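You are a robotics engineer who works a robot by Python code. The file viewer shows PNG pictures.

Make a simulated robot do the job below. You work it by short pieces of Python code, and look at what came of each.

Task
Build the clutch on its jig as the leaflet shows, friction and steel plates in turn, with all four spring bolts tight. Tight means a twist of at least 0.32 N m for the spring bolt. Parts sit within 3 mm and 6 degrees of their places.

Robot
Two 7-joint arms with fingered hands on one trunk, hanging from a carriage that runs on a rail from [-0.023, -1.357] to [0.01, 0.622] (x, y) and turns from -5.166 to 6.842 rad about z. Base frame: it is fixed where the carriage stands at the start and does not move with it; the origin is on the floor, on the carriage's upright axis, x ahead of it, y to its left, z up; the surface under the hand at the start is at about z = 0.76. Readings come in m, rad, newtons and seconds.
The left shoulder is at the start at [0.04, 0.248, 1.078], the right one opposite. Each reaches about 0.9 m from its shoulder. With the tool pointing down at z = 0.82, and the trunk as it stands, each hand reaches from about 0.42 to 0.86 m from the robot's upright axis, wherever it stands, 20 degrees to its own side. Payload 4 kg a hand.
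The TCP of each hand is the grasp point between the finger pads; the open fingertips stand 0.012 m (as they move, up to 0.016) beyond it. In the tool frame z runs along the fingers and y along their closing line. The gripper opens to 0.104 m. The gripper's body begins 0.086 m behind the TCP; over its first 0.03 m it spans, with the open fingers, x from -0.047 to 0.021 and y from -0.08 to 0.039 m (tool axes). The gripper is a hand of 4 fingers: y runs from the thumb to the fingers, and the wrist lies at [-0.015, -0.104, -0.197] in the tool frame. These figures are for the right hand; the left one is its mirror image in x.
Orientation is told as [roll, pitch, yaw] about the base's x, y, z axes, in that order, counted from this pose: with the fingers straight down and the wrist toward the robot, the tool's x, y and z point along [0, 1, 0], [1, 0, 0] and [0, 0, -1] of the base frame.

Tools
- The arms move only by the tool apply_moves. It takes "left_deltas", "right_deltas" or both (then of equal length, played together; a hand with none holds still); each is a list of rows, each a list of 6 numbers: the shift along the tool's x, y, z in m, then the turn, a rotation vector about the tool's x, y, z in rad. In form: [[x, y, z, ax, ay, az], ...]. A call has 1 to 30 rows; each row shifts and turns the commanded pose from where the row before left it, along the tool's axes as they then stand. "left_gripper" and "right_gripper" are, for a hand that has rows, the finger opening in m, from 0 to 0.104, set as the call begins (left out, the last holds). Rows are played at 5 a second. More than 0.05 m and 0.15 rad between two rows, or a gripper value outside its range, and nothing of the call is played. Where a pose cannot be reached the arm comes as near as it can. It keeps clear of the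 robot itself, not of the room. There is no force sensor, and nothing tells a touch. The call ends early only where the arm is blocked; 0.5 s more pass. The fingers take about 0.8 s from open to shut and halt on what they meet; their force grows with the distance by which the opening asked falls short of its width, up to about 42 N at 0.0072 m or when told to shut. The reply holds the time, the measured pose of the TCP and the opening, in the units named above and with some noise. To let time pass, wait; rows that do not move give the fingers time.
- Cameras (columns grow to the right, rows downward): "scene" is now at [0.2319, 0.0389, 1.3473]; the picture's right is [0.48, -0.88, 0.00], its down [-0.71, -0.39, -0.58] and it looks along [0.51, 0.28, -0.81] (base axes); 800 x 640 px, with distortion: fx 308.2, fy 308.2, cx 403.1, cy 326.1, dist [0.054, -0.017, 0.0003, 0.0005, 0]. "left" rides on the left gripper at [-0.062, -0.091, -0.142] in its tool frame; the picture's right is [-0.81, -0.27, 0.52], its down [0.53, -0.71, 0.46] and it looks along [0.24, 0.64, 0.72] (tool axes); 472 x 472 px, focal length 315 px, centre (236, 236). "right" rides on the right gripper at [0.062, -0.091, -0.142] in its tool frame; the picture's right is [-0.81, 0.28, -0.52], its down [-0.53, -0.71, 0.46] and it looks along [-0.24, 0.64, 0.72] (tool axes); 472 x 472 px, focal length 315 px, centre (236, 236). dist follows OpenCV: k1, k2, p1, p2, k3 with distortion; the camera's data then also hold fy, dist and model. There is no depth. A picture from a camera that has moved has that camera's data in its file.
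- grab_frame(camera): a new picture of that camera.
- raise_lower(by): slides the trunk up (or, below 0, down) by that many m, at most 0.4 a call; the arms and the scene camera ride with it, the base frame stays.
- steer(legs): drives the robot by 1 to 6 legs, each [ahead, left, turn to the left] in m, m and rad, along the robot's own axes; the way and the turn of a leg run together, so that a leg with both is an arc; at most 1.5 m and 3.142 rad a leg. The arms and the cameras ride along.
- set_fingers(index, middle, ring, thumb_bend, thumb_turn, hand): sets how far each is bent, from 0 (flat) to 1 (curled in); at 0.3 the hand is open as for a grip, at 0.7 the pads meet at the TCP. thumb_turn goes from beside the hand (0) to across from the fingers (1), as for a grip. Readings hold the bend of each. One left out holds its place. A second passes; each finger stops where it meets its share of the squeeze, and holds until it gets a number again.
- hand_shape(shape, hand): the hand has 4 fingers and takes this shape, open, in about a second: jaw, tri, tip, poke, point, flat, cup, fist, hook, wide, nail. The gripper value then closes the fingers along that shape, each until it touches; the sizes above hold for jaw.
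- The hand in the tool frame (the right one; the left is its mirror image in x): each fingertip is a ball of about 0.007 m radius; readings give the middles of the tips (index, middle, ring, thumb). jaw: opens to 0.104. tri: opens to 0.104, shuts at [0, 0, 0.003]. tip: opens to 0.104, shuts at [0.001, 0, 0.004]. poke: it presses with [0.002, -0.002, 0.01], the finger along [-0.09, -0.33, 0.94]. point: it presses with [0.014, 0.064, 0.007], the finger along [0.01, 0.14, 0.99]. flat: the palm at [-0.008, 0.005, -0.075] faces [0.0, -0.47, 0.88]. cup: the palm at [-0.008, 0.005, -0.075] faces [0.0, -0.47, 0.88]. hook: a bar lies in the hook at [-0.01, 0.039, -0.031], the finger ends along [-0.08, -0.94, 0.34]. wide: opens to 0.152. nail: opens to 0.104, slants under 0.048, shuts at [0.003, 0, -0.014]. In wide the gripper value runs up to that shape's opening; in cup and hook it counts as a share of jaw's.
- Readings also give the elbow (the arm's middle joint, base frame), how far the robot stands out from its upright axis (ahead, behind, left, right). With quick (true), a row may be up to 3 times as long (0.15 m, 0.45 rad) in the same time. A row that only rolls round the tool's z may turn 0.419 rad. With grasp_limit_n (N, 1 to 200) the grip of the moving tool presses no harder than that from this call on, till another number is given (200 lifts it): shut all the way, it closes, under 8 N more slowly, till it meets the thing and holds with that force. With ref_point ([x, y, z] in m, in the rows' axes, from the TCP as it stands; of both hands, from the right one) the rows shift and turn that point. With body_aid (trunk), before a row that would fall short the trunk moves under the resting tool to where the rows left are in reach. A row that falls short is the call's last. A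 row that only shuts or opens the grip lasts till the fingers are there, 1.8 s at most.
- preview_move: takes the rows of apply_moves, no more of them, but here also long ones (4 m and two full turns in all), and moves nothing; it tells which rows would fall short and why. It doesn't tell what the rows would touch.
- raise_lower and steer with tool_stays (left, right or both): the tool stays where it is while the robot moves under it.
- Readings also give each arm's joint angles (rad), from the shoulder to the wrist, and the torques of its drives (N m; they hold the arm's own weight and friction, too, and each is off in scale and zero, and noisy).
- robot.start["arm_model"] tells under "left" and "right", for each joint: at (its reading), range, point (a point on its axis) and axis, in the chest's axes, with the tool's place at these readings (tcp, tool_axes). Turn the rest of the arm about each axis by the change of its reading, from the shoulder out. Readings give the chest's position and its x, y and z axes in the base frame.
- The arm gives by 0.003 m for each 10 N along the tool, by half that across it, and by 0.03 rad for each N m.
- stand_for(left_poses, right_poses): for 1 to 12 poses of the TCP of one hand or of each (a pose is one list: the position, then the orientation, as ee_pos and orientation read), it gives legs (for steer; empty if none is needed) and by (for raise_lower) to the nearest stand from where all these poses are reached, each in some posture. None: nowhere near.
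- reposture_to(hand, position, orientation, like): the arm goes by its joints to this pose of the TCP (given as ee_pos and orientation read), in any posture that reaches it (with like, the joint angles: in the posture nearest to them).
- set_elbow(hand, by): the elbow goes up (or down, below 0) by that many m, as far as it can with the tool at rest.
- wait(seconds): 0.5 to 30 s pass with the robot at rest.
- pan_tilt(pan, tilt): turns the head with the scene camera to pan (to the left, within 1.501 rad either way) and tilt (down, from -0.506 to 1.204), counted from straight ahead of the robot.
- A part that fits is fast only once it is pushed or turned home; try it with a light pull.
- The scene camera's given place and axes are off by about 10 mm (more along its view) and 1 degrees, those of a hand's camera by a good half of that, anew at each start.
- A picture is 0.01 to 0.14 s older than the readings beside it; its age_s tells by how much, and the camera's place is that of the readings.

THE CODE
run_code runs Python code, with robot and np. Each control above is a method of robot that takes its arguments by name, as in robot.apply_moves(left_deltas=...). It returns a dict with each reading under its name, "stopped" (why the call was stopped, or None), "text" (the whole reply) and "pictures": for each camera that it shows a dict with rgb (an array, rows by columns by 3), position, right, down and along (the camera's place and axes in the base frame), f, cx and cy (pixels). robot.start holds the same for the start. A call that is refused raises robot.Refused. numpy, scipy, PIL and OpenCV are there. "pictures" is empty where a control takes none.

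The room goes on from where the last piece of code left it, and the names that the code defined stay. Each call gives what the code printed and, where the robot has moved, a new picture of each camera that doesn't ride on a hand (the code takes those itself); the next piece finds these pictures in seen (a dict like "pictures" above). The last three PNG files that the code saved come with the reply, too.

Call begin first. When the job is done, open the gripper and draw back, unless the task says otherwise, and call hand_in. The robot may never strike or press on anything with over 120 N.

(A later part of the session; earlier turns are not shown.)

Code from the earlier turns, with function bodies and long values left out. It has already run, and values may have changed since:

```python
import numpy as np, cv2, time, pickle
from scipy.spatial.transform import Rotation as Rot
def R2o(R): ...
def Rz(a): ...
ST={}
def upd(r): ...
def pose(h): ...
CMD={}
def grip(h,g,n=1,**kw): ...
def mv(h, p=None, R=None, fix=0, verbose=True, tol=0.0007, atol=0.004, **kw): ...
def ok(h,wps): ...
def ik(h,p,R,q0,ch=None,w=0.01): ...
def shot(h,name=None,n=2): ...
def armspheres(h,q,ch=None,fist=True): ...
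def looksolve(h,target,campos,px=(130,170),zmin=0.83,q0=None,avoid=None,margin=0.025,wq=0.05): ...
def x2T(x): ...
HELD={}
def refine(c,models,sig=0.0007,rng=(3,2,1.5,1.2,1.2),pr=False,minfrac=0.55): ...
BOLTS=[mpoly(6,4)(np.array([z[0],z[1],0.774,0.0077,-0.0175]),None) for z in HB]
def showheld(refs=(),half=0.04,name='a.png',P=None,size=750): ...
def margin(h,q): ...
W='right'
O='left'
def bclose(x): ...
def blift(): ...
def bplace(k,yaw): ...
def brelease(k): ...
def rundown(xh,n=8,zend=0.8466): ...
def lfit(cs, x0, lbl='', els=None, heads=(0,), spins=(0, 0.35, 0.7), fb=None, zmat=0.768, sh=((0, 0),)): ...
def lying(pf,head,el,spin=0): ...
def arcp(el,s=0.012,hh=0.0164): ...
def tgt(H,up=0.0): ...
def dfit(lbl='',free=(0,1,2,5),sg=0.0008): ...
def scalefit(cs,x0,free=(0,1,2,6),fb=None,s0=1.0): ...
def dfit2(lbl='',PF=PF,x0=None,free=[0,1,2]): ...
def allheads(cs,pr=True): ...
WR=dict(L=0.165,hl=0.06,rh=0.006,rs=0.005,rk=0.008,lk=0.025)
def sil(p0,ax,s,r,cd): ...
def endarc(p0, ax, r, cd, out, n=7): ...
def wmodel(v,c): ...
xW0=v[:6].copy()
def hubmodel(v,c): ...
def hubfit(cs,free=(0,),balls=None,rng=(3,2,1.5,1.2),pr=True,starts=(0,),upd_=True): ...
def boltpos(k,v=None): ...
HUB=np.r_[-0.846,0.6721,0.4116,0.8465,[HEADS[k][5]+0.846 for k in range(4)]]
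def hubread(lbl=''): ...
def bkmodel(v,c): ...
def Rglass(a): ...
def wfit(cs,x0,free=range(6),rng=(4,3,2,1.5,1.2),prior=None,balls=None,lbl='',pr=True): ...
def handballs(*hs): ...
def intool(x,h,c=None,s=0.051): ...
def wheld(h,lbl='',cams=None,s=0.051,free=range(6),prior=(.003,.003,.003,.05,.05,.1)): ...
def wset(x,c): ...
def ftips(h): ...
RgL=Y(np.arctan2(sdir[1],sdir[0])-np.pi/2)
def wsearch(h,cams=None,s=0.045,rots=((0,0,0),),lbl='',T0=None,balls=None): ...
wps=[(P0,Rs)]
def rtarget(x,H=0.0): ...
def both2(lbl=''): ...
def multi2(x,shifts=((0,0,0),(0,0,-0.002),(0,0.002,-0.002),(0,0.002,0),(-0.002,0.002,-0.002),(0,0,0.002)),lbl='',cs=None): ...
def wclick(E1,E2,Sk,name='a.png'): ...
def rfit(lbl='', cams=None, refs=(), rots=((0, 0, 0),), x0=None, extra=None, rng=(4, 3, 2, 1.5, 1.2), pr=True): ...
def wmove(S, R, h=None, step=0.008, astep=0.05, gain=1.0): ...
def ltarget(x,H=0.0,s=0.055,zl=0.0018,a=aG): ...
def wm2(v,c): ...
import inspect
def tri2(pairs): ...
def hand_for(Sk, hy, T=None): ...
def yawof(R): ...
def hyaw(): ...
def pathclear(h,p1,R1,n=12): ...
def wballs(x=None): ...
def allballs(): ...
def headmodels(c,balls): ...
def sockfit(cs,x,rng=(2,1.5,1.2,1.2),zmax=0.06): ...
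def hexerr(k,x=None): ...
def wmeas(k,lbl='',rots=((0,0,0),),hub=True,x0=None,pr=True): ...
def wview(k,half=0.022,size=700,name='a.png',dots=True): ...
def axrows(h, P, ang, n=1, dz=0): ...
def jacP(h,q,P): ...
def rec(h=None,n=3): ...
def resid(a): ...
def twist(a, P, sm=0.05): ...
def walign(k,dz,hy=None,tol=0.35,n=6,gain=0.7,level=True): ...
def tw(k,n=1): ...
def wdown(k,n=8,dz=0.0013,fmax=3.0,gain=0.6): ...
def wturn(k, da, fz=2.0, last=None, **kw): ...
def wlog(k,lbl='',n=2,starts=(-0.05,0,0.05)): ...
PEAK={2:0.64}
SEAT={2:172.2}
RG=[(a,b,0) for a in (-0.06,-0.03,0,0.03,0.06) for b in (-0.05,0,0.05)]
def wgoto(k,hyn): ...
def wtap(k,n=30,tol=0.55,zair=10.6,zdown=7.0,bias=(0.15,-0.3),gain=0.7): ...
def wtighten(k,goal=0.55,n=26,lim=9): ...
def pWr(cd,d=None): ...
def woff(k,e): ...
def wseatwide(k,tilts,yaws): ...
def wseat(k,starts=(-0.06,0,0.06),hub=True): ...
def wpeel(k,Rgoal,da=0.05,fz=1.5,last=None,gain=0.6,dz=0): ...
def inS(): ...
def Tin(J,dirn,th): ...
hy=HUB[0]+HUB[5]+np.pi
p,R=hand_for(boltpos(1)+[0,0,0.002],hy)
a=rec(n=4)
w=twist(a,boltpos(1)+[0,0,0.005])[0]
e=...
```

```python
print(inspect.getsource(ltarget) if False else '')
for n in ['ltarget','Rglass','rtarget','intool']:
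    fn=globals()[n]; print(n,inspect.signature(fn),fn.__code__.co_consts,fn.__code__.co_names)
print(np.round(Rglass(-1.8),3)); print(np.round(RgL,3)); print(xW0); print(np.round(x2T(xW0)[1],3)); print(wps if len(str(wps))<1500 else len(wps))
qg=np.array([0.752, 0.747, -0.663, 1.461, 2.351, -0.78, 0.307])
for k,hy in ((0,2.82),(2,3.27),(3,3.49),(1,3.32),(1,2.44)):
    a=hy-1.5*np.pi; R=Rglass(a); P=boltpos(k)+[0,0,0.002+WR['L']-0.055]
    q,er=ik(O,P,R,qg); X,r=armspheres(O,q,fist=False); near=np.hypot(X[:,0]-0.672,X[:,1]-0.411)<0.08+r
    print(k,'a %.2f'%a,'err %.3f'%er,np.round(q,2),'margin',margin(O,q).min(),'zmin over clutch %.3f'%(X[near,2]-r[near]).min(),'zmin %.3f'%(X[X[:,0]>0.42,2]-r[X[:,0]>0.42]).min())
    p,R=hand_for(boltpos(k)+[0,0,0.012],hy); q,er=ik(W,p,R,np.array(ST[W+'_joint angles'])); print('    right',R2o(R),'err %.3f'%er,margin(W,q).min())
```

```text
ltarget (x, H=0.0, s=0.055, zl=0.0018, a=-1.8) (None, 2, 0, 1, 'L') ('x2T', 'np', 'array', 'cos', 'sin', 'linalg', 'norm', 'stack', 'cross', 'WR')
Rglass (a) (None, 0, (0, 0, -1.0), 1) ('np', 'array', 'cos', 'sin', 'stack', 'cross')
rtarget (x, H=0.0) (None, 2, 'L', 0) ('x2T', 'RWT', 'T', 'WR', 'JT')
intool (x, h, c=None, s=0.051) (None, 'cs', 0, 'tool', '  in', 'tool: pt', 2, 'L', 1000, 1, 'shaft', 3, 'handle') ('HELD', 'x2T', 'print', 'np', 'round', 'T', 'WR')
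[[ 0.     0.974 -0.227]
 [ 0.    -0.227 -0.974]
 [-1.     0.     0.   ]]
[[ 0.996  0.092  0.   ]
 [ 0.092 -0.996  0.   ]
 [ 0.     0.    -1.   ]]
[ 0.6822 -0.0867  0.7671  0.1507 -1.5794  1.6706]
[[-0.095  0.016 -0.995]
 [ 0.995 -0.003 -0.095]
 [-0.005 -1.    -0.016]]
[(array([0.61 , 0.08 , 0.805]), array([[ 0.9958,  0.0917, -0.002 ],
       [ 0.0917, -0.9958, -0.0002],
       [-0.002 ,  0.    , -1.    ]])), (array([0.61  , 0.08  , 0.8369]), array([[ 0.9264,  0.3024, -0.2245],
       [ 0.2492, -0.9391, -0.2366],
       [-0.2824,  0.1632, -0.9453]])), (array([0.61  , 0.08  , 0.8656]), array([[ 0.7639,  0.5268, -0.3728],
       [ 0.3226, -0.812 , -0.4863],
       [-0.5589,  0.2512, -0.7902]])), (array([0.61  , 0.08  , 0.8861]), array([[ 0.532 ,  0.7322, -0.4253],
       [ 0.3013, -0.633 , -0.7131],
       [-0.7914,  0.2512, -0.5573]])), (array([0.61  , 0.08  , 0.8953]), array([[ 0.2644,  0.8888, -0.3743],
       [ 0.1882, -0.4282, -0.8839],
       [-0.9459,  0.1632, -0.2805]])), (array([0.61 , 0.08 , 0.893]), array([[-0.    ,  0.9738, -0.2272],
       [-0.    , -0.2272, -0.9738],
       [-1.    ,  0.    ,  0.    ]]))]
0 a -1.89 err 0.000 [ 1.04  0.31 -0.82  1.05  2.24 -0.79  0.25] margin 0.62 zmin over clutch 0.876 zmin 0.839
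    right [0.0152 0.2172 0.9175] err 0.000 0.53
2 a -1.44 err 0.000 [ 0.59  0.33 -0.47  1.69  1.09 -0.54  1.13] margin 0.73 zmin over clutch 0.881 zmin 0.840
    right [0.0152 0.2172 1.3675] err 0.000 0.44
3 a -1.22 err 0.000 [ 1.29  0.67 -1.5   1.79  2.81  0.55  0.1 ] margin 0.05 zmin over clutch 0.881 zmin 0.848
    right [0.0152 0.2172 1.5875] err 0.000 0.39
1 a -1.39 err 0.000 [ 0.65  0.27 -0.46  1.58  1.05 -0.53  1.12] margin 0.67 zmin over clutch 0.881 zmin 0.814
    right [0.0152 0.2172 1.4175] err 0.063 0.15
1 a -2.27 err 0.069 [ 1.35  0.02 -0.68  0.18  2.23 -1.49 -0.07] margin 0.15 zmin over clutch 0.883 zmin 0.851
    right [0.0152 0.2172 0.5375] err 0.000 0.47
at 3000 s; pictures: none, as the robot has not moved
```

```python
k=1; seat=np.radians(SEAT[1])
for i in range(6):
    if (e['hy']-e['hub']-seat)>np.radians(3.0) and e['M']<0.1 or e['M']<-0.08: break
    wturn(k,0.05,last=e,fz=1.0); e=wlog(k,'v%d'%i,starts=(-0.06,-0.03,0.0,0.03))
for i in range(7):
    p,R=x2T(HELD['x']); wmove(p+[0,0,0.003 if i<3 else 0.005],R,step=0.003); d=wmeas(k,'lift',rots=((0,0,0),(0,0,.04),(0,0,-.04)))
    if HELD['sc']<0.42: d=wmeas(k,'re',rots=RG)
    if tw(k)[2]<-4: print('sticks'); break
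    if d[2]>18: break
print(ftips(W)); v,cc=hubfit(HELD['cs'],free=range(8),balls=allballs(),upd_=False); print(np.degrees(HUB[4:])); showheld(half=0.09,size=700)
```

```text
v0 M 0.04 F [-0.4  0.2  2.2] hub -0.854 handle-hub 179.3 in tool -0.284 J [ -1.5   6.  -15.1] dz 2.0 tilt [0.009 0.001] sc 0.50 [ 4.5  3.9 11.4  0.2]
v1 M 0.04 F [-0.5  0.1  1.7] hub -0.856 handle-hub 180.3 in tool -0.251 J [ -1.9   6.3 -14.9] dz 2.0 tilt [ 0.005 -0.006] sc 0.50 [ 4.5  1.3 10.2  0.2]
v2 M 0.03 F [-0.  -0.1  2.1] hub -0.855 handle-hub 181.6 in tool -0.228 J [ -2.    6.1 -15. ] dz 1.9 tilt [ 0.003 -0.008] sc 0.49 [4.5 1.3 8.8 0.2]
lift d [ 0.02 -0.05  4.5 ] (all [ 0.  -0.1  4.5]) tilt [-0.001 -0.014] hex -0.1 hub -0.854 sc 0.57 0.70 J [ -2.    6.2 -14.5] S [ -2.9  39.6 121.2] hy -0.227 F [-0.5 -0.1 -1.6]
lift d [ 0.04 -0.02  7.2 ] (all [-0.   0.   7.2]) tilt [ 0.001 -0.01 ] hex -1.2 hub -0.855 sc 0.54 0.66 J [ -2.1   6.  -14.7] S [ -3.4  39.  121.1] hy -0.207 F [-0.4 -0.3 -1.2]
lift d [ 4.96  3.71 10.33] (all [ 3.   4.5 10.4]) tilt [-0.013 -0.045] hex -0.8 hub -0.855 sc 0.33 0.48 J [ -3.1   6.  -14.7] S [ -0.9  42.7 120.1] hy -0.216 F [-0.2 -0.  -1.6]
re d [ 7.32  2.62 10.48] (all [ 7.3  2.7 10.5]) tilt [-0.048 -0.028] hex -1.5 hub -0.854 sc 0.55 0.65 J [ -2.2   5.8 -14.7] S [ -4.7  45.4 119.3] hy -0.198 F [-0.2 -0.  -1.6]
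lift d [ 6.16  3.79 15.39] (all [ 6.1  3.8 15.4]) tilt [-0.046 -0.038] hex -1.8 hub -0.853 sc 0.53 0.64 J [ -1.9   5.8 -14.2] S [ -3.   46.  119.6] hy -0.196 F [ 0.  -0.  -1.9]
lift d [ 5.33  3.84 20.05] (all [ 5.3  3.9 20.1]) tilt [-0.042 -0.051] hex -2.3 hub -0.852 sc 0.52 0.63 J [ -3.2   5.7 -14.3] S [ -2.5  46.2 119.4] hy -0.190 F [-0.9 -0.4 -1.1]
[[5.7, 5.2, 3.8], [-10.8, 3.2, 3.1], [-27.7, 7.5, 0.6], [0.1, 0.1, 2.2]]
hub -0.853 [0.6719 0.4112 0.8464] hex rel deg [30.9  4.5 50.7 10.5] sc 0.76
[30.8     2.0928 56.5     9.    ]
at 3008 s; pictures: scene, a.png
```

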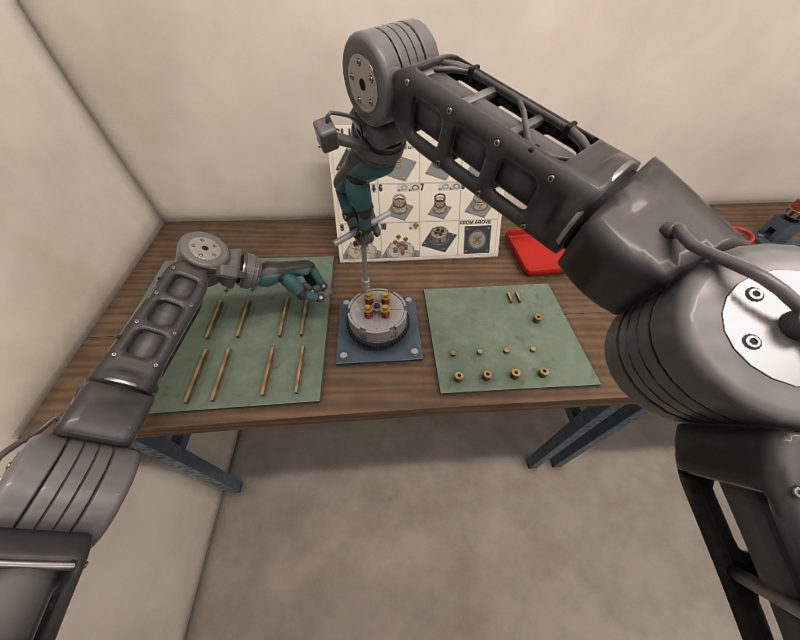

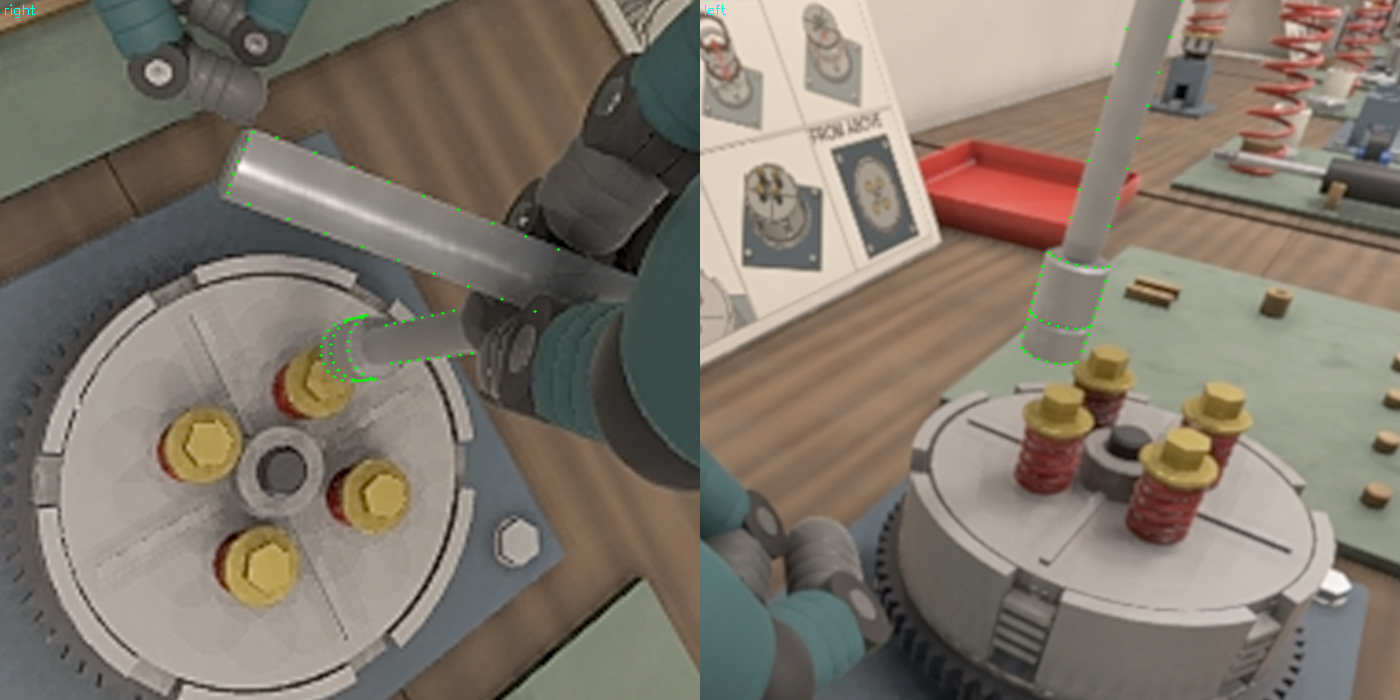

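```python
HUB[4:]=np.radians([30.8,2.5,56.0,9.3])
if wgoto(0,2.82): print(wtap(0,bias=(0.0,0.2)))
wview(0)
```

```text
hy 2.827 [-0.0057  0.2943  1.0572]
right ikerr 0.000 zmin 0.965 (end 0.968) clear 0.112 (end 0.129) margin 0.32
hover d [ 0.01  0.39 23.84] (all [ 0.   0.4 23.8]) tilt [ 0.001 -0.002] hex 0.3 hub -0.851 sc 0.48 0.65 J [ -3.2   5.6 -14.8] S [ -2.6  46.1 118.9] hy -0.193 F [-0.3 -0.6 -2.1]
hub -0.851 [0.6719 0.4111 0.8464] hex rel deg [31.8  3.8 49.3  8.4] sc 0.72
 0 d [ 0.06  0.37 23.84] tilt [ 0.001 -0.002] hex 0.3 hub -0.851 sc 0.47 Fz -0.3 
 1 d [ 0.33 -0.57 12.68] tilt [ 0.003 -0.003] hex 0.6 hub -0.854 sc 0.52 Fz 0.2 
 2 d [ 2.05  1.49 12.04] tilt [-0.012 -0.012] hex -1.0 hub -0.853 sc 0.43 Fz 0.1 
 3 d [-0.43  0.54 10.77] tilt [-0.011 -0.016] hex -1.1 hub -0.853 sc 0.51 Fz -0.4 
 4 d [-0.1   1.1   8.63] tilt [-0.005 -0.016] hex -0.7 hub -0.856 sc 0.51 Fz 1.4 <- down
 5 d [0.88 1.02 9.83] tilt [-0.018 -0.016] hex -1.3 hub -0.855 sc 0.52 Fz 0.4 
 6 d [-0.07 -0.05 10.22] tilt [-0.019 -0.016] hex -1.7 hub -0.856 sc 0.47 Fz -0.8 
 7 d [-0.28 -0.03  7.16] tilt [-0.019 -0.012] hex -2.3 hub -0.851 sc 0.46 Fz 0.4 <- down
True
at 3015 s; pictures: scene, a.png
```

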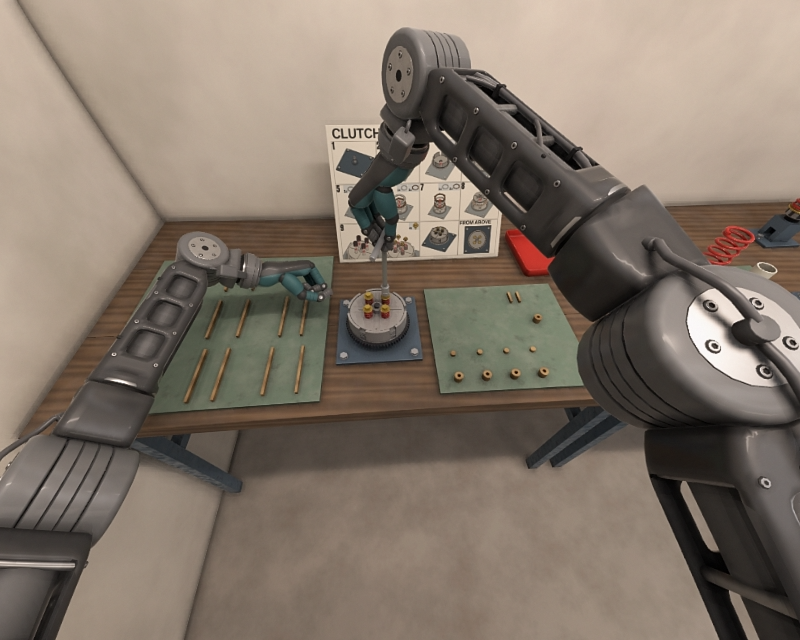

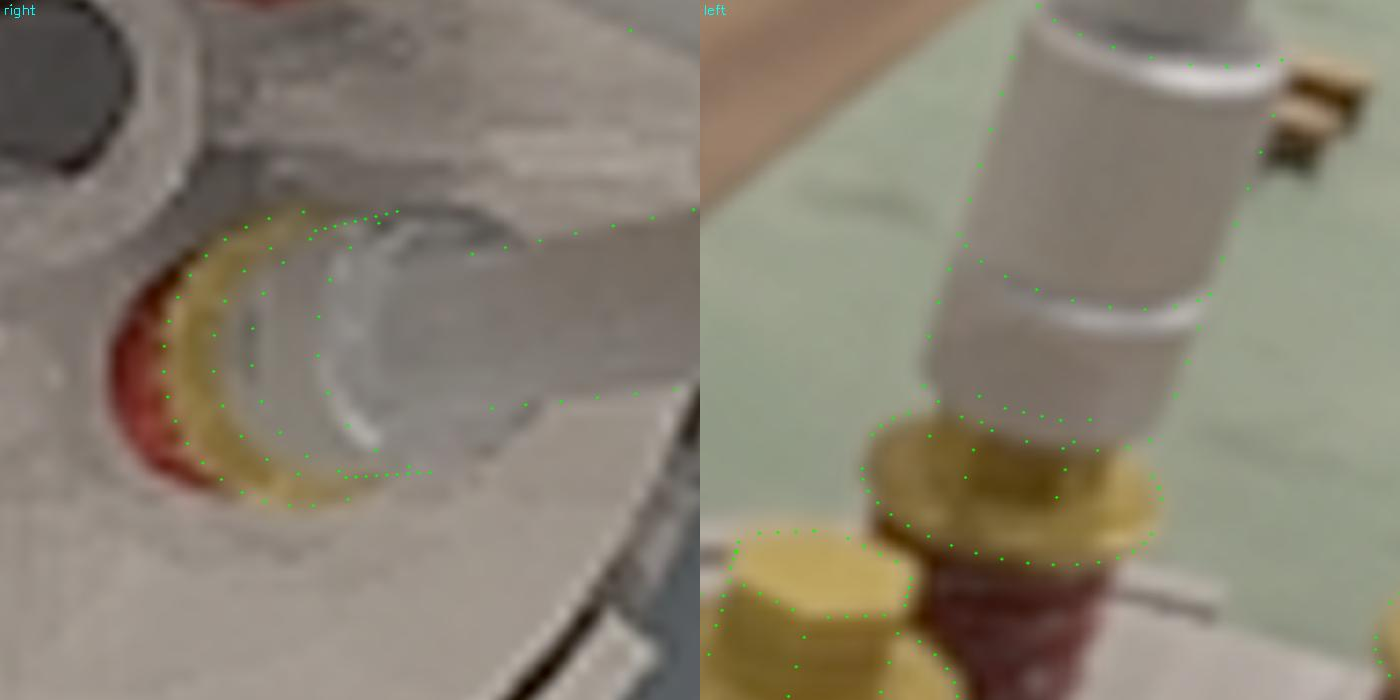

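```python
wdown(0,n=6,dz=0.0016,gain=0.0)
if HELD['d'][2]<2.8: e=wtighten(0,goal=0.40,n=12,lim=18)   # lim=18 here only means: leave the 9 N setting alone
print('seat was',SEAT[0]-60+60)
showheld(half=0.09,size=700)
```

```text
dn0 d [-0.06  0.3   6.01] (all [-0.1  0.3  6. ]) tilt [-0.016 -0.012] hex -2.8 hub -0.852 sc 0.49 0.62 J [ -3.3   4.9 -15.2] S [ -4.   47.7 117.8] hy -0.138 F [-0.3 -0.3 -1. ]
      w [ 0.02 -0.27  1.15 -0.01 -0.   -0.02]
dn1 d [-0.03  0.45  5.66] (all [-0.   0.5  5.7]) tilt [-0.013 -0.014] hex -2.9 hub -0.855 sc 0.51 0.66 J [ -3.1   4.5 -15.9] S [ -3.4  47.2 117.1] hy -0.134 F [-0.9 -0.4  1.7]
      w [-0.42 -0.5   4.09 -0.01 -0.    0.06]
seat was 206.5
at 3016 s; pictures: scene, a.png
```

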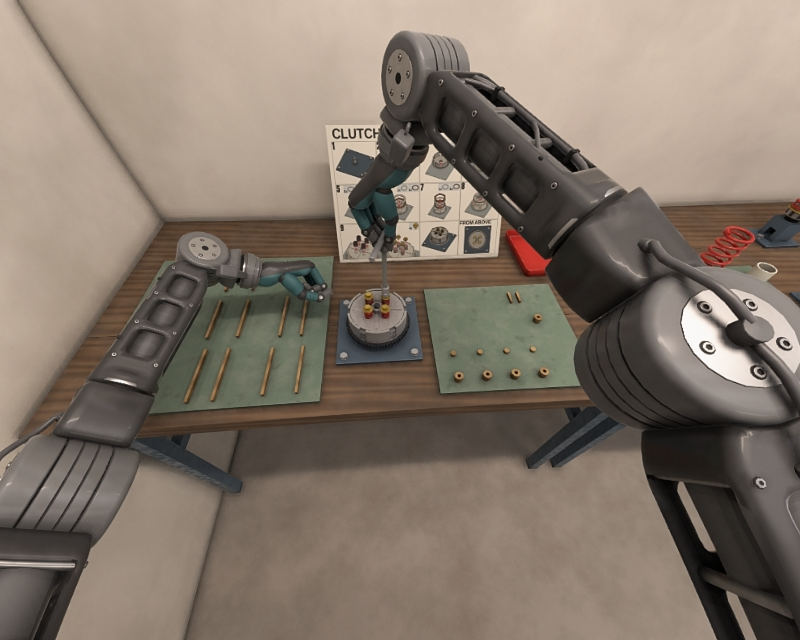

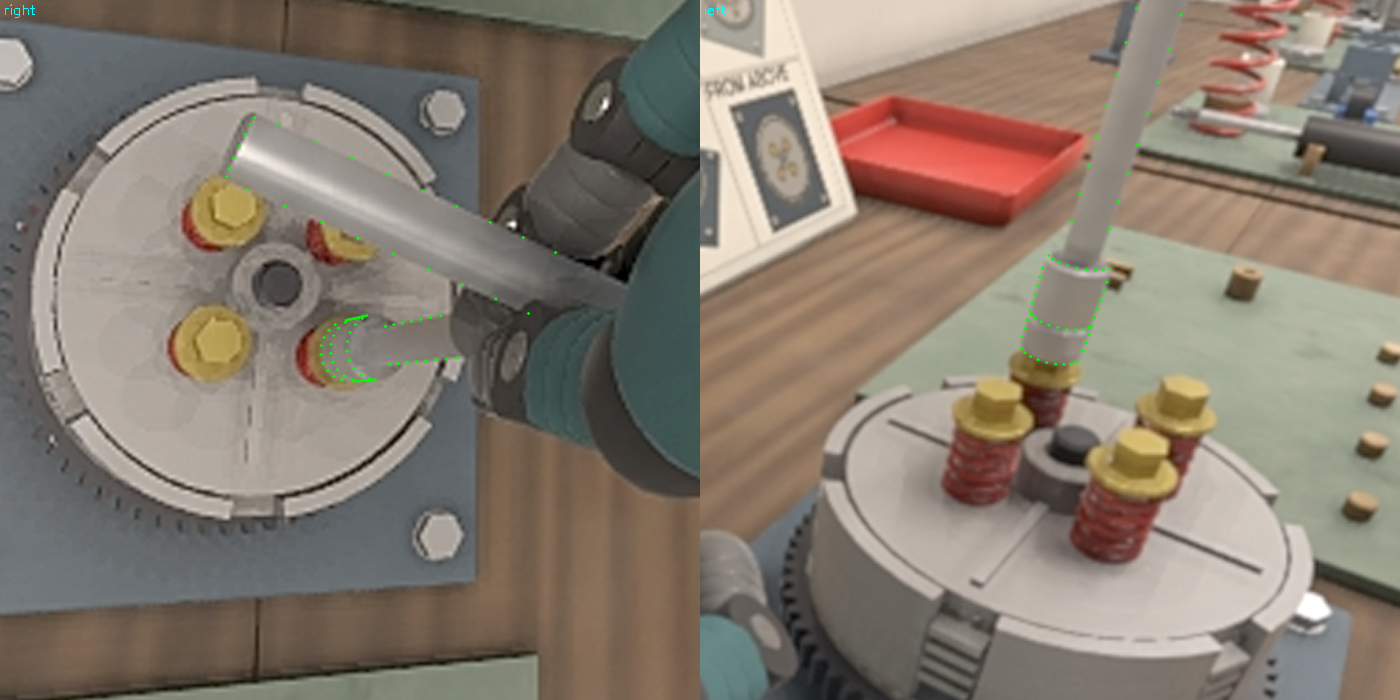

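```python
wturn(0,0.05); wmeas(0,'turned'); print(np.round(tw(0),2))
wdown(0,n=6,dz=0.0016,gain=0.0)
if HELD['d'][2]<2.8: e=wtighten(0,goal=0.40,n=12,lim=18)   # lim=18 here only means: leave the 9 N setting alone
showheld(half=0.09,size=700)
```

```text
turned d [-0.06  0.21  4.09] (all [-0.1  0.2  4.1]) tilt [-0.009 -0.008] hex -1.4 hub -0.854 sc 0.50 0.66 J [ -3.2   4.9 -15.1] S [ -3.5  47.1 118.1] hy -0.115 F [-0.6 -0.4 -2.3]
[-0.11 -0.25 -0.49 -0.   -0.    0.05]
dn0 d [0.31 0.19 3.52] (all [0.3 0.2 3.5]) tilt [-0.015 -0.005] hex -1.4 hub -0.855 sc 0.49 0.61 J [ -2.2   4.9 -14.9] S [ -3.5  47.  118.3] hy -0.112 F [-0.4 -0.7 -1.7]
      w [-0.07 -0.49  0.29 -0.   -0.   -0.04]
dn1 d [ 0.28 -0.36  2.03] (all [ 0.3 -0.5  2. ]) tilt [-0.015  0.008] hex -0.9 hub -0.856 sc 0.50 0.63 J [ -2.1   5.4 -15.1] S [ -3.9  45.8 118.7] hy -0.120 F [-0.6 -0.5  0.7]
      w [-0.28 -0.41  2.79 -0.01 -0.01 -0.04]
t M -0.03 F [-0.2 -0.5  2.8] hub -0.855 handle-hub 209.8 in tool -0.119 J [ -2.1   5.4 -15. ] dz 2.0 tilt [-0.015  0.007] sc 0.49 [4.9 2.7 5.1 0.1]
t0 M 0.03 F [-0.3 -0.2  2.3] hub -0.857 handle-hub 207.7 in tool -0.142 J [ -2.1   4.8 -15.1] dz 2.1 tilt [-0.011 -0.003] sc 0.52 [ 4.   2.7  6.6 -1.2]
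t1 M 0.13 F [-0.2  0.   1.6] hub -0.855 handle-hub 207.3 in tool -0.204 J [ -2.2   5.1 -14.6] dz 2.0 tilt [-0.006 -0.003] sc 0.53 [ 4.   2.3  6.8 -1.2]
t2 M 0.19 F [ 0.2 -0.2  1.1] hub -0.860 handle-hub 207.6 in tool -0.273 J [ -1.7   4.3 -15.6] dz 2.0 tilt [-0.008  0.003] sc 0.48 [ 3.   1.7  7.9 -1.2]
t3 M 0.28 F [-0.4  0.6  1.9] hub -0.857 handle-hub 206.4 in tool -0.317 J [ -2.    3.2 -15.7] dz 2.0 tilt [-0.005 -0.009] sc 0.50 [ 2.9  2.1  8.  -2.2]
t4 M 0.43 F [-0.3  0.7  1.9] hub -0.862 handle-hub 206.6 in tool -0.356 J [ -2.1   3.2 -15.4] dz 1.9 tilt [-0.006 -0.008] sc 0.51 [ 2.4  2.1  8.5 -2.2]
at 3024 s; pictures: scene, a.png
```

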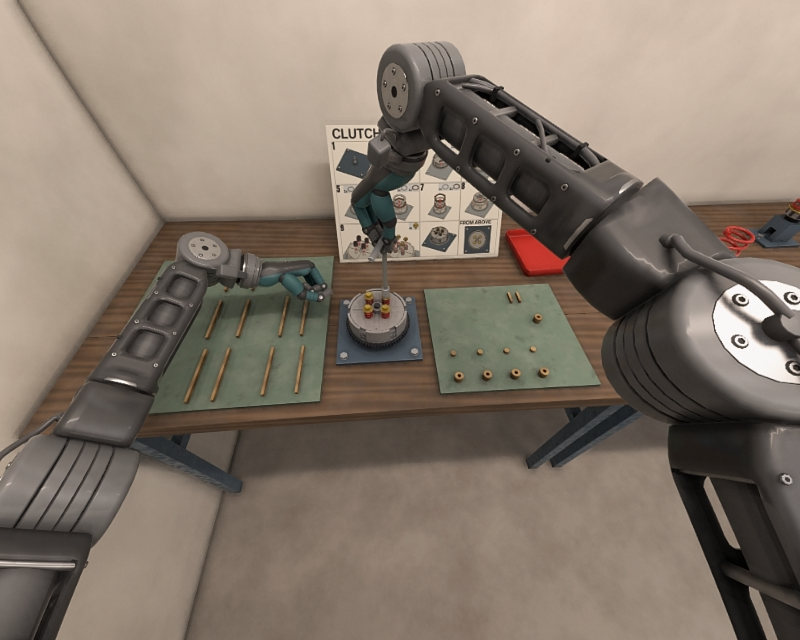

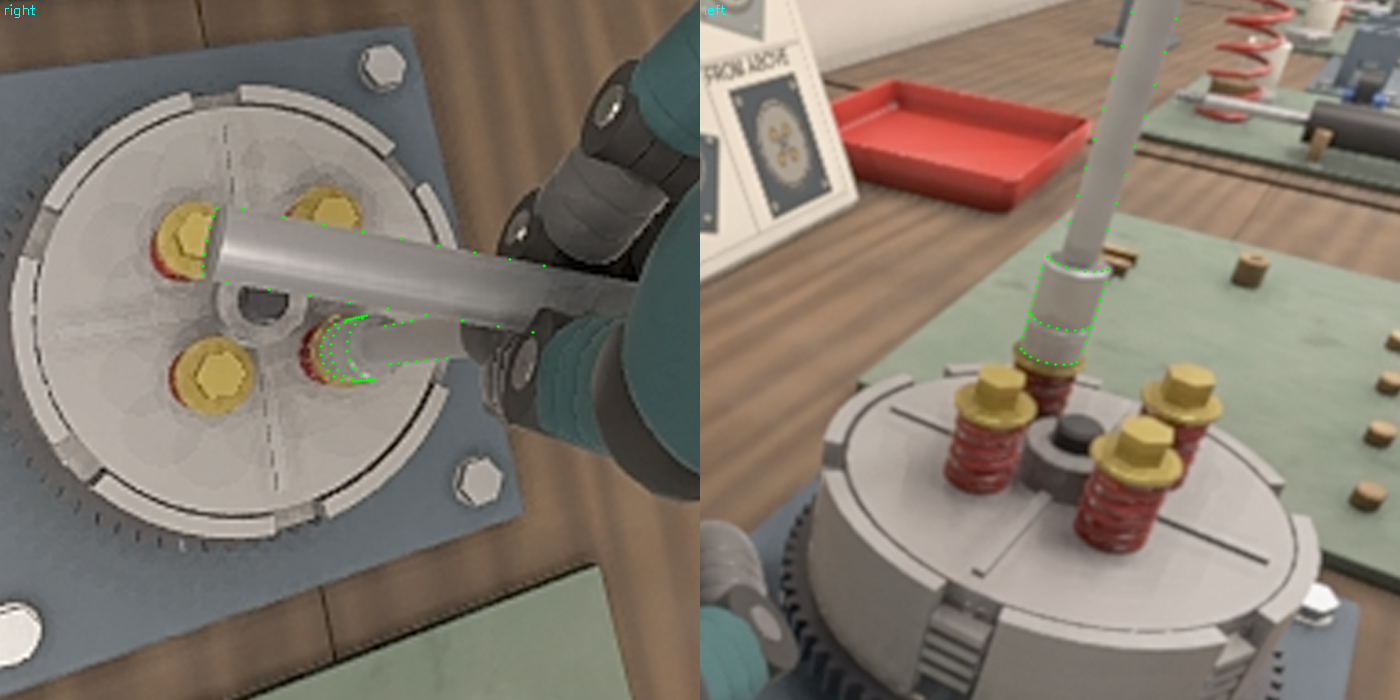

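```python
for i in range(5):
    if e['M']<0.05: break
    wturn(0,0.05,last=e); e=wlog(0,'u%d'%i,starts=(-0.06,-0.03,0.0))
upd(robot.set_fingers(thumb_bend=0.62,hand=W)); e=wlog(0,'thumb',starts=(-0.04,0,0.04)); print(ST['right_bend'],inS())
pg2,Rg2=hand_for(boltpos(0)+[0,0,0.0019],e['hy'],Tin([-0.002,0.006,-0.017],[0.0,0.03,1],-0.1)); print(R2o(Rg2))
if ok(W,[(pg2,Rg2)]):
  for i in range(8):
    a=wpeel(0,Rg2,last=e,fz=1.8); e=wlog(0,'p%d'%i,starts=(-0.04,0,0.04)); print('     S',inS(),'left %.2f'%a)
    if a<0.05 or HELD['sc']<0.33 or e['d'][2]>3.5 or np.hypot(*e['w'][:2])>2.2: break
showheld(half=0.09,size=700)
```

```text
u0 M 0.26 F [-0.9 -0.  -0.1] hub -0.857 handle-hub 206.8 in tool -0.319 J [ -2.4   3.8 -15.5] dz 2.0 tilt [ 0.002 -0.002] sc 0.49 [ 3.1  1.1  8.4 -2.2]
u1 M 0.19 F [-1.4  0.2 -0.3] hub -0.853 handle-hub 206.6 in tool -0.280 J [ -2.2   3.8 -16. ] dz 1.9 tilt [ 0.003 -0.006] sc 0.49 [ 3.1  1.1  6.9 -1.6]
u2 M 0.09 F [-1.2  0.1  2.3] hub -0.857 handle-hub 207.8 in tool -0.248 J [ -2.2   4.4 -16.2] dz 2.0 tilt [ 0.01  -0.002] sc 0.48 [ 3.1  1.1  7.3 -1.6]
u3 M -0.00 F [-0.7 -0.4  2.7] hub -0.856 handle-hub 207.7 in tool -0.200 J [ -2.3   4.5 -16.3] dz 2.1 tilt [0.007 0.007] sc 0.51 [ 3.8  1.1  7.  -1.6]
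thumb M 0.01 F [-0.3 -0.3  2. ] hub -0.854 handle-hub 208.0 in tool -0.210 J [ -2.2   4.  -16.2] dz 2.0 tilt [0.008 0.004] sc 0.50 [  3.    0.8   7.  -11.8]
[0.71, 0.72, 0.7, 0.66, 1.0] [ -1.4  43.3 117.8]
[0.     0.03   1.1066]
p0 M 0.03 F [-0.2 -0.3  3. ] hub -0.854 handle-hub 208.0 in tool -0.181 J [ -2.    4.6 -16. ] dz 1.9 tilt [-0.005  0.001] sc 0.53 [  3.3   0.7   7.  -11.8]
     S [ -3.4  39.6 119.2] left 0.29
p1 M -0.01 F [-0.1 -0.5  2.6] hub -0.855 handle-hub 208.0 in tool -0.169 J [ -2.1   4.8 -16.7] dz 2.0 tilt [-0.002  0.005] sc 0.56 [  4.4   0.7   6.1 -11.8]
     S [ -2.9  32.8 120.2] left 0.24
p2 M -0.07 F [-0.5 -0.6  1.9] hub -0.857 handle-hub 208.1 in tool -0.150 J [ -2.1   5.2 -16.6] dz 1.9 tilt [-0.001  0.004] sc 0.53 [  4.4   0.7   6.1 -11.8]
     S [ -2.8  26.9 121.4] left 0.19
p3 M -0.04 F [-0.3 -0.6  1.3] hub -0.855 handle-hub 208.9 in tool -0.145 J [ -2.1   6.  -16.9] dz 1.9 tilt [-0.004  0.004] sc 0.50 [  4.3   2.1   6.9 -11.8]
     S [ -2.8  21.5 122. ] left 0.14
p4 M -0.02 F [-0.6 -0.6  0.1] hub -0.856 handle-hub 209.4 in tool -0.136 J [ -2.4   6.  -17.2] dz 2.2 tilt [0.006 0.002] sc 0.54 [  4.3   2.1   6.5 -11.8]
     S [ -2.   14.7 122.3] left 0.09
p5 M -0.04 F [-0.9 -0.9  1.5] hub -0.856 handle-hub 210.2 in tool -0.132 J [ -2.4   6.4 -17.2] dz 2.1 tilt [0.004 0.003] sc 0.53 [  4.3   2.1   6.  -11.8]
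     S [ -1.8  10.6 122.5] left 0.04
at 3037 s; pictures: scene, a.png
```

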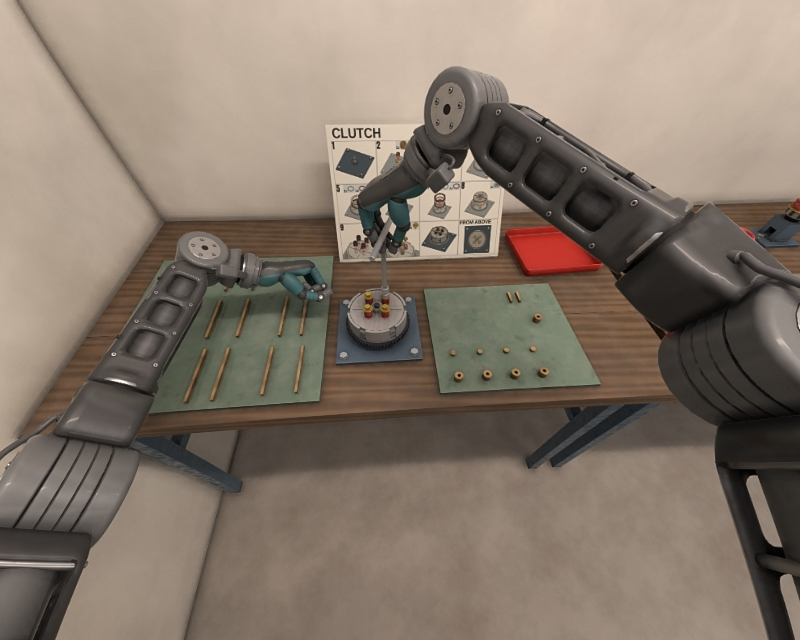

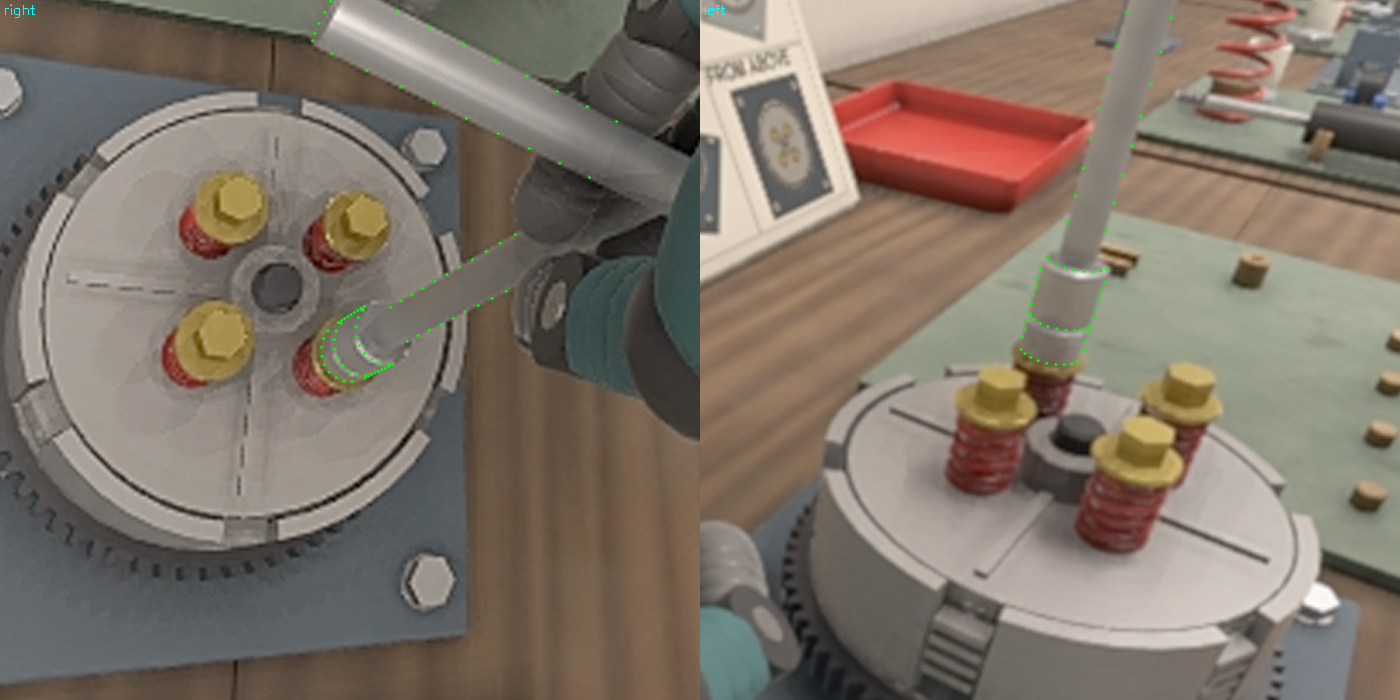

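```python
for b in (0.63,0.56,0.50):
    upd(robot.set_fingers(index=b,hand=W)); e=wlog(0,'index %.2f'%b,starts=(-0.04,0,0.04,0.08)); print('     S',inS(),ST['right_bend'])
    if HELD['sc']<0.33 or e['d'][2]>3.5 or ST['right_bend'][0]<0.6: break
    if np.hypot(*x2T(HELD['x'])[1][:2,2])>0.02: wpeel(0,CMD[W][1],last=e,fz=1.8); e=wlog(0,'   up',starts=(-0.04,0,0.04))
showheld(half=0.09,size=700)
```

```text
index 0.63 M -0.00 F [-0.2 -0.4  1.5] hub -0.856 handle-hub 207.7 in tool -0.088 J [ -2.3   8.4 -17.2] dz 2.2 tilt [0.012 0.012] sc 0.52 [ 16.2   3.4   6.5 -11.6]
     S [ -1.5  10.9 122.5] [0.63, 0.71, 0.7, 0.66, 1.0]
index 0.56 M -0.02 F [ 0.1 -0.2  1.8] hub -0.853 handle-hub 209.0 in tool -0.115 J [  0.    4.4 -17.5] dz 2.2 tilt [-0.012 -0.003] sc 0.57 [ 24.8   3.4   6.5 -12.6]
     S [ -1.    9.8 122.1] [0.56, 0.71, 0.7, 0.66, 1.0]
at 3040 s; pictures: scene, a.png
```

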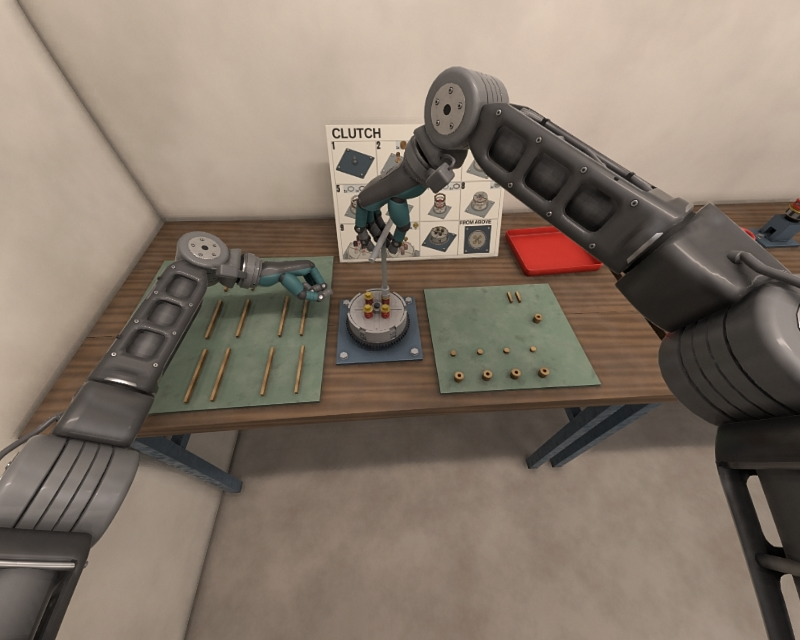

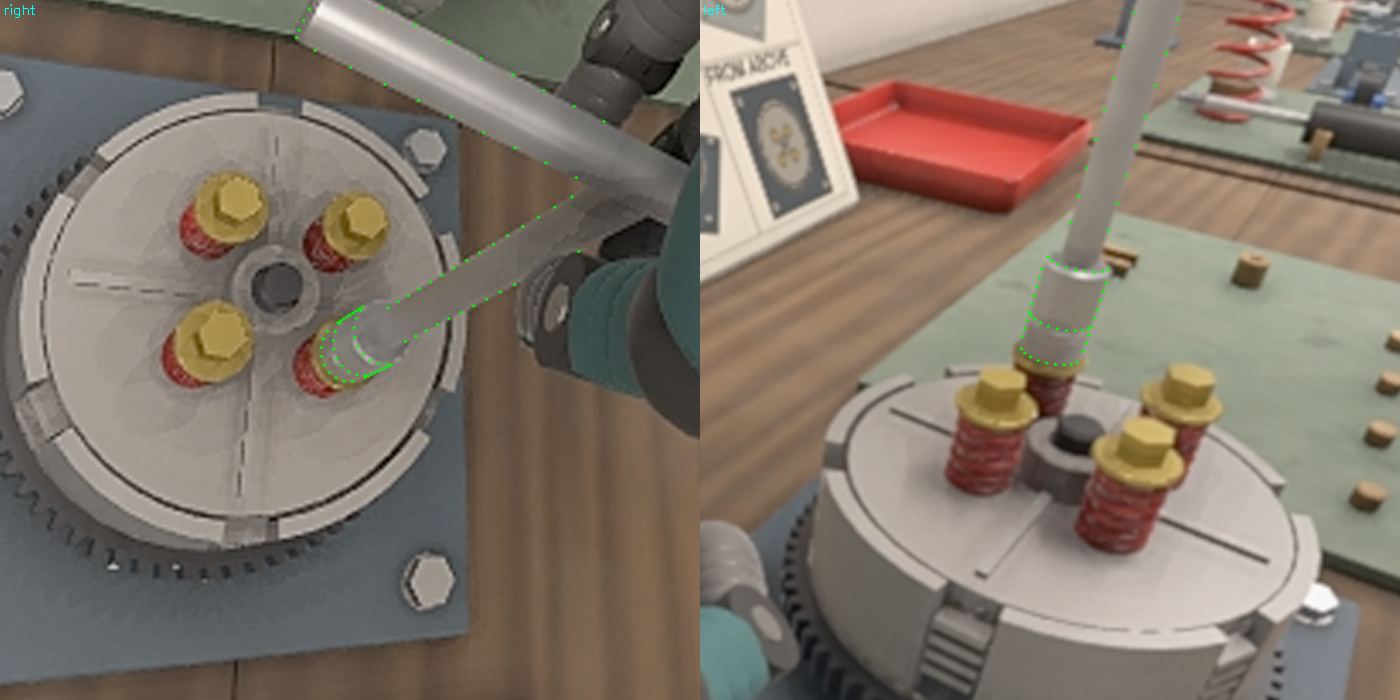

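```python
upd(robot.set_fingers(middle=0.63,ring=0.63,hand=W)); e=wlog(0,'mid',starts=(-0.04,0,0.04))
grip(W,0.04,n=2,verbose=False); e=wlog(0,'open',starts=(-0.04,0,0.04))
xS=HELD['x'].copy()
if HELD['sc']>0.4 and e['d'][2]<3 and np.hypot(*x2T(xS)[1][:2,2])<0.07:
    mv(W,pose(W)[0]+[0,0,0.045],step=0.008)
    cs=[refine(shot(h),BOLTS) for h in (W,O)]; xS=wfit(cs,xS,balls=handballs(O,W),lbl='standing')
showheld(half=0.09,size=700)
```

```text
mid M -0.04 F [ 0.  -0.2  2.1] hub -0.853 handle-hub 209.1 in tool -0.117 J [ -1.6   5.1 -17.4] dz 2.1 tilt [ 0.    -0.004] sc 0.53 [ 24.8  16.   17.1 -17.6]
open M -0.01 F [ 0.1 -0.2  1.8] hub -0.854 handle-hub 209.1 in tool -0.116 J [ -1.6   5.2 -17.3] dz 2.0 tilt [ 0.001 -0.003] sc 0.54 [ 26.2  27.3  28.4 -28.3]
right p [0.6843 0.3891 1.0174] o [-0.001  0.031  1.109] gap 0.0387 err mm [1.  0.3 2. ] mrad [-1. -0.  2.] t 3044.6
standing wrench [ 0.688   0.3931  0.8485  0.0017 -0.0007  2.7852] J [0.6879 0.3929 0.9882] sc 0.51
at 3045 s; pictures: scene, a.png
```

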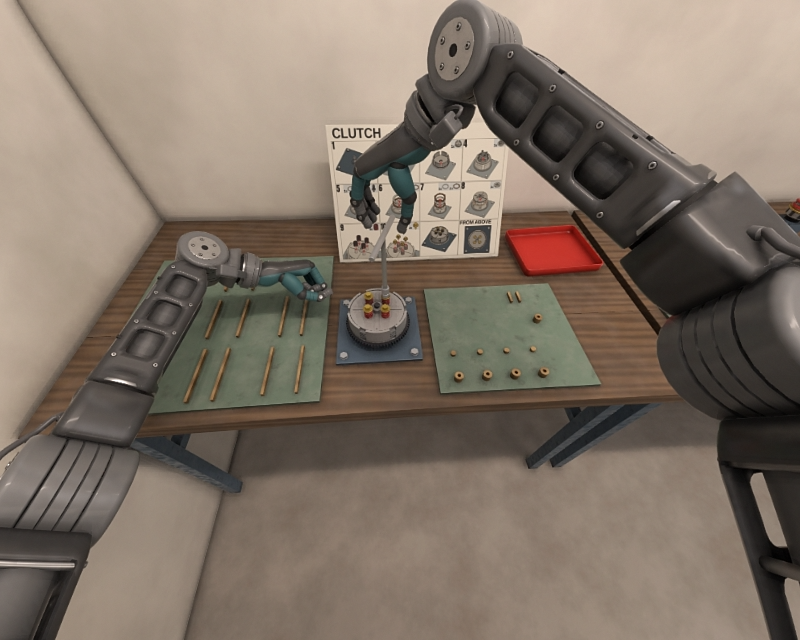

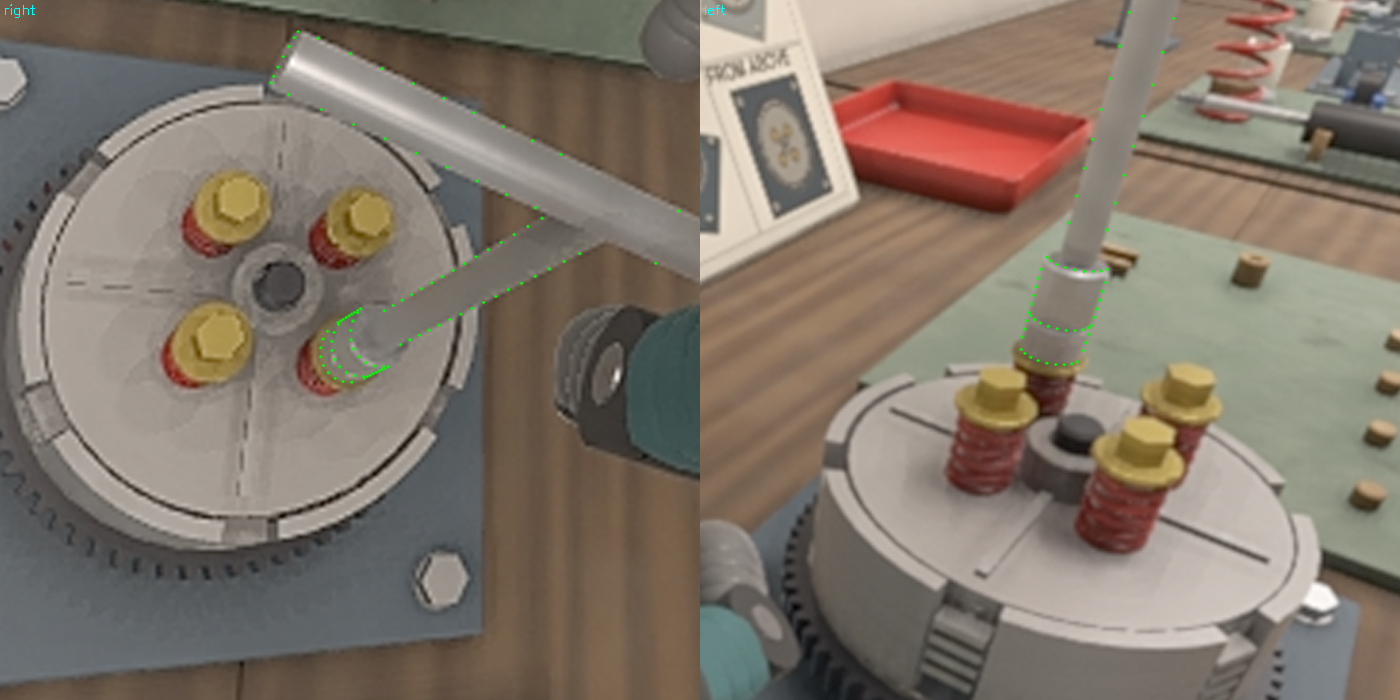

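```python
def wclear(h,p1,R1,n=12,p0R=None,q=None,fist=None):
    p0,Ra=p0R or pose(h); q=np.array(ST[h+'_joint angles']) if q is None else q; X2,r2=wballs(xS); rv=Rot.from_matrix(R1@Ra.T).as_rotvec(); out=[]
    o=O if h==W else W; X3,r3=armspheres(o,ST[o+'_joint angles'],fist=(ST[o+'_shape']=='fist'))
    for s in np.linspace(0,1,n):
        q,e_=ik(h,p0+(p1-p0)*s,Rot.from_rotvec(rv*s).as_matrix()@Ra,q); X,r=armspheres(h,q,fist=(ST[h+'_shape']=='fist') if fist is None else fist)
        dc=np.hypot(np.maximum(np.hypot(X[:,0]-0.672,X[:,1]-0.411)-0.075,0),np.maximum(X[:,2]-0.835,0))-r; dp=np.hypot(np.maximum(np.hypot(X[:,0]-0.672,X[:,1]-0.411)-0.034,0),np.maximum(X[:,2]-0.855,0))-r
        lf=-((X[:,0]-0.885)*0.85-(X[:,2]-0.765)*0.53+r)
        out.append([e_,(np.linalg.norm(X[:,None]-X2[None],axis=2)-r[:,None]-r2[None]).min(),np.minimum(dc,dp).min(),(np.linalg.norm(X[:,None]-X3[None],axis=2)-r[:,None]-r3[None]).min(),margin(h,q).min(),lf.min(),(X[:,2]-r)[X[:,0]>0.43].min()])
    out=np.array(out); print(h,'ikerr %.3f wrench %.3f clutch %.3f other %.3f margin %.2f leaflet %.3f zmin %.3f'%(out[:,0].max(),*out[:,1:].min(0))); return q
aL=yawof(x2T(xS)[1])-1.5*np.pi; pG,RGl=ltarget(xS,a=aL); print(aL,pG,R2o(RGl))
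qG,_=ik(O,pG,RGl,qg)
pO,RO_,qO=looksolve(W,np.array([0.688,0.393,0.91]),np.array([0.55,0.17,1.0]),px=(130,200),zmin=0.85,avoid=qG,margin=0.06)
p0,Ra=pose(W); pm=p0+[-0.04,-0.13,0.03]
q=wclear(W,pm,Ra); wclear(W,pO,RO_,p0R=(pm,Ra),q=q,fist=True); print(ok(W,[(p0+[0,0,0.02],Ra),(pm,Ra),(pO,RO_)]))
```

```text
-1.9272176387169484 [0.6886 0.3947 0.9332] [-1.569  -0.0001 -0.3564]
look p [0.6916 0.2569 0.9208] o [ 0.1674 -0.5847  0.7893] cam [0.5501 0.17   1.    ] px [130. 200.] q [ 1.45  0.9  -1.39  1.44  2.25 -0.57 -0.67] cost 0.002
right ikerr 0.000 wrench 0.008 clutch 0.141 other 0.151 margin 0.61 leaflet 0.266 zmin 0.996
right ikerr 0.000 wrench 0.098 clutch 0.121 other 0.239 margin 0.60 leaflet 0.231 zmin 0.929
True
at 3045 s; pictures: scene
```

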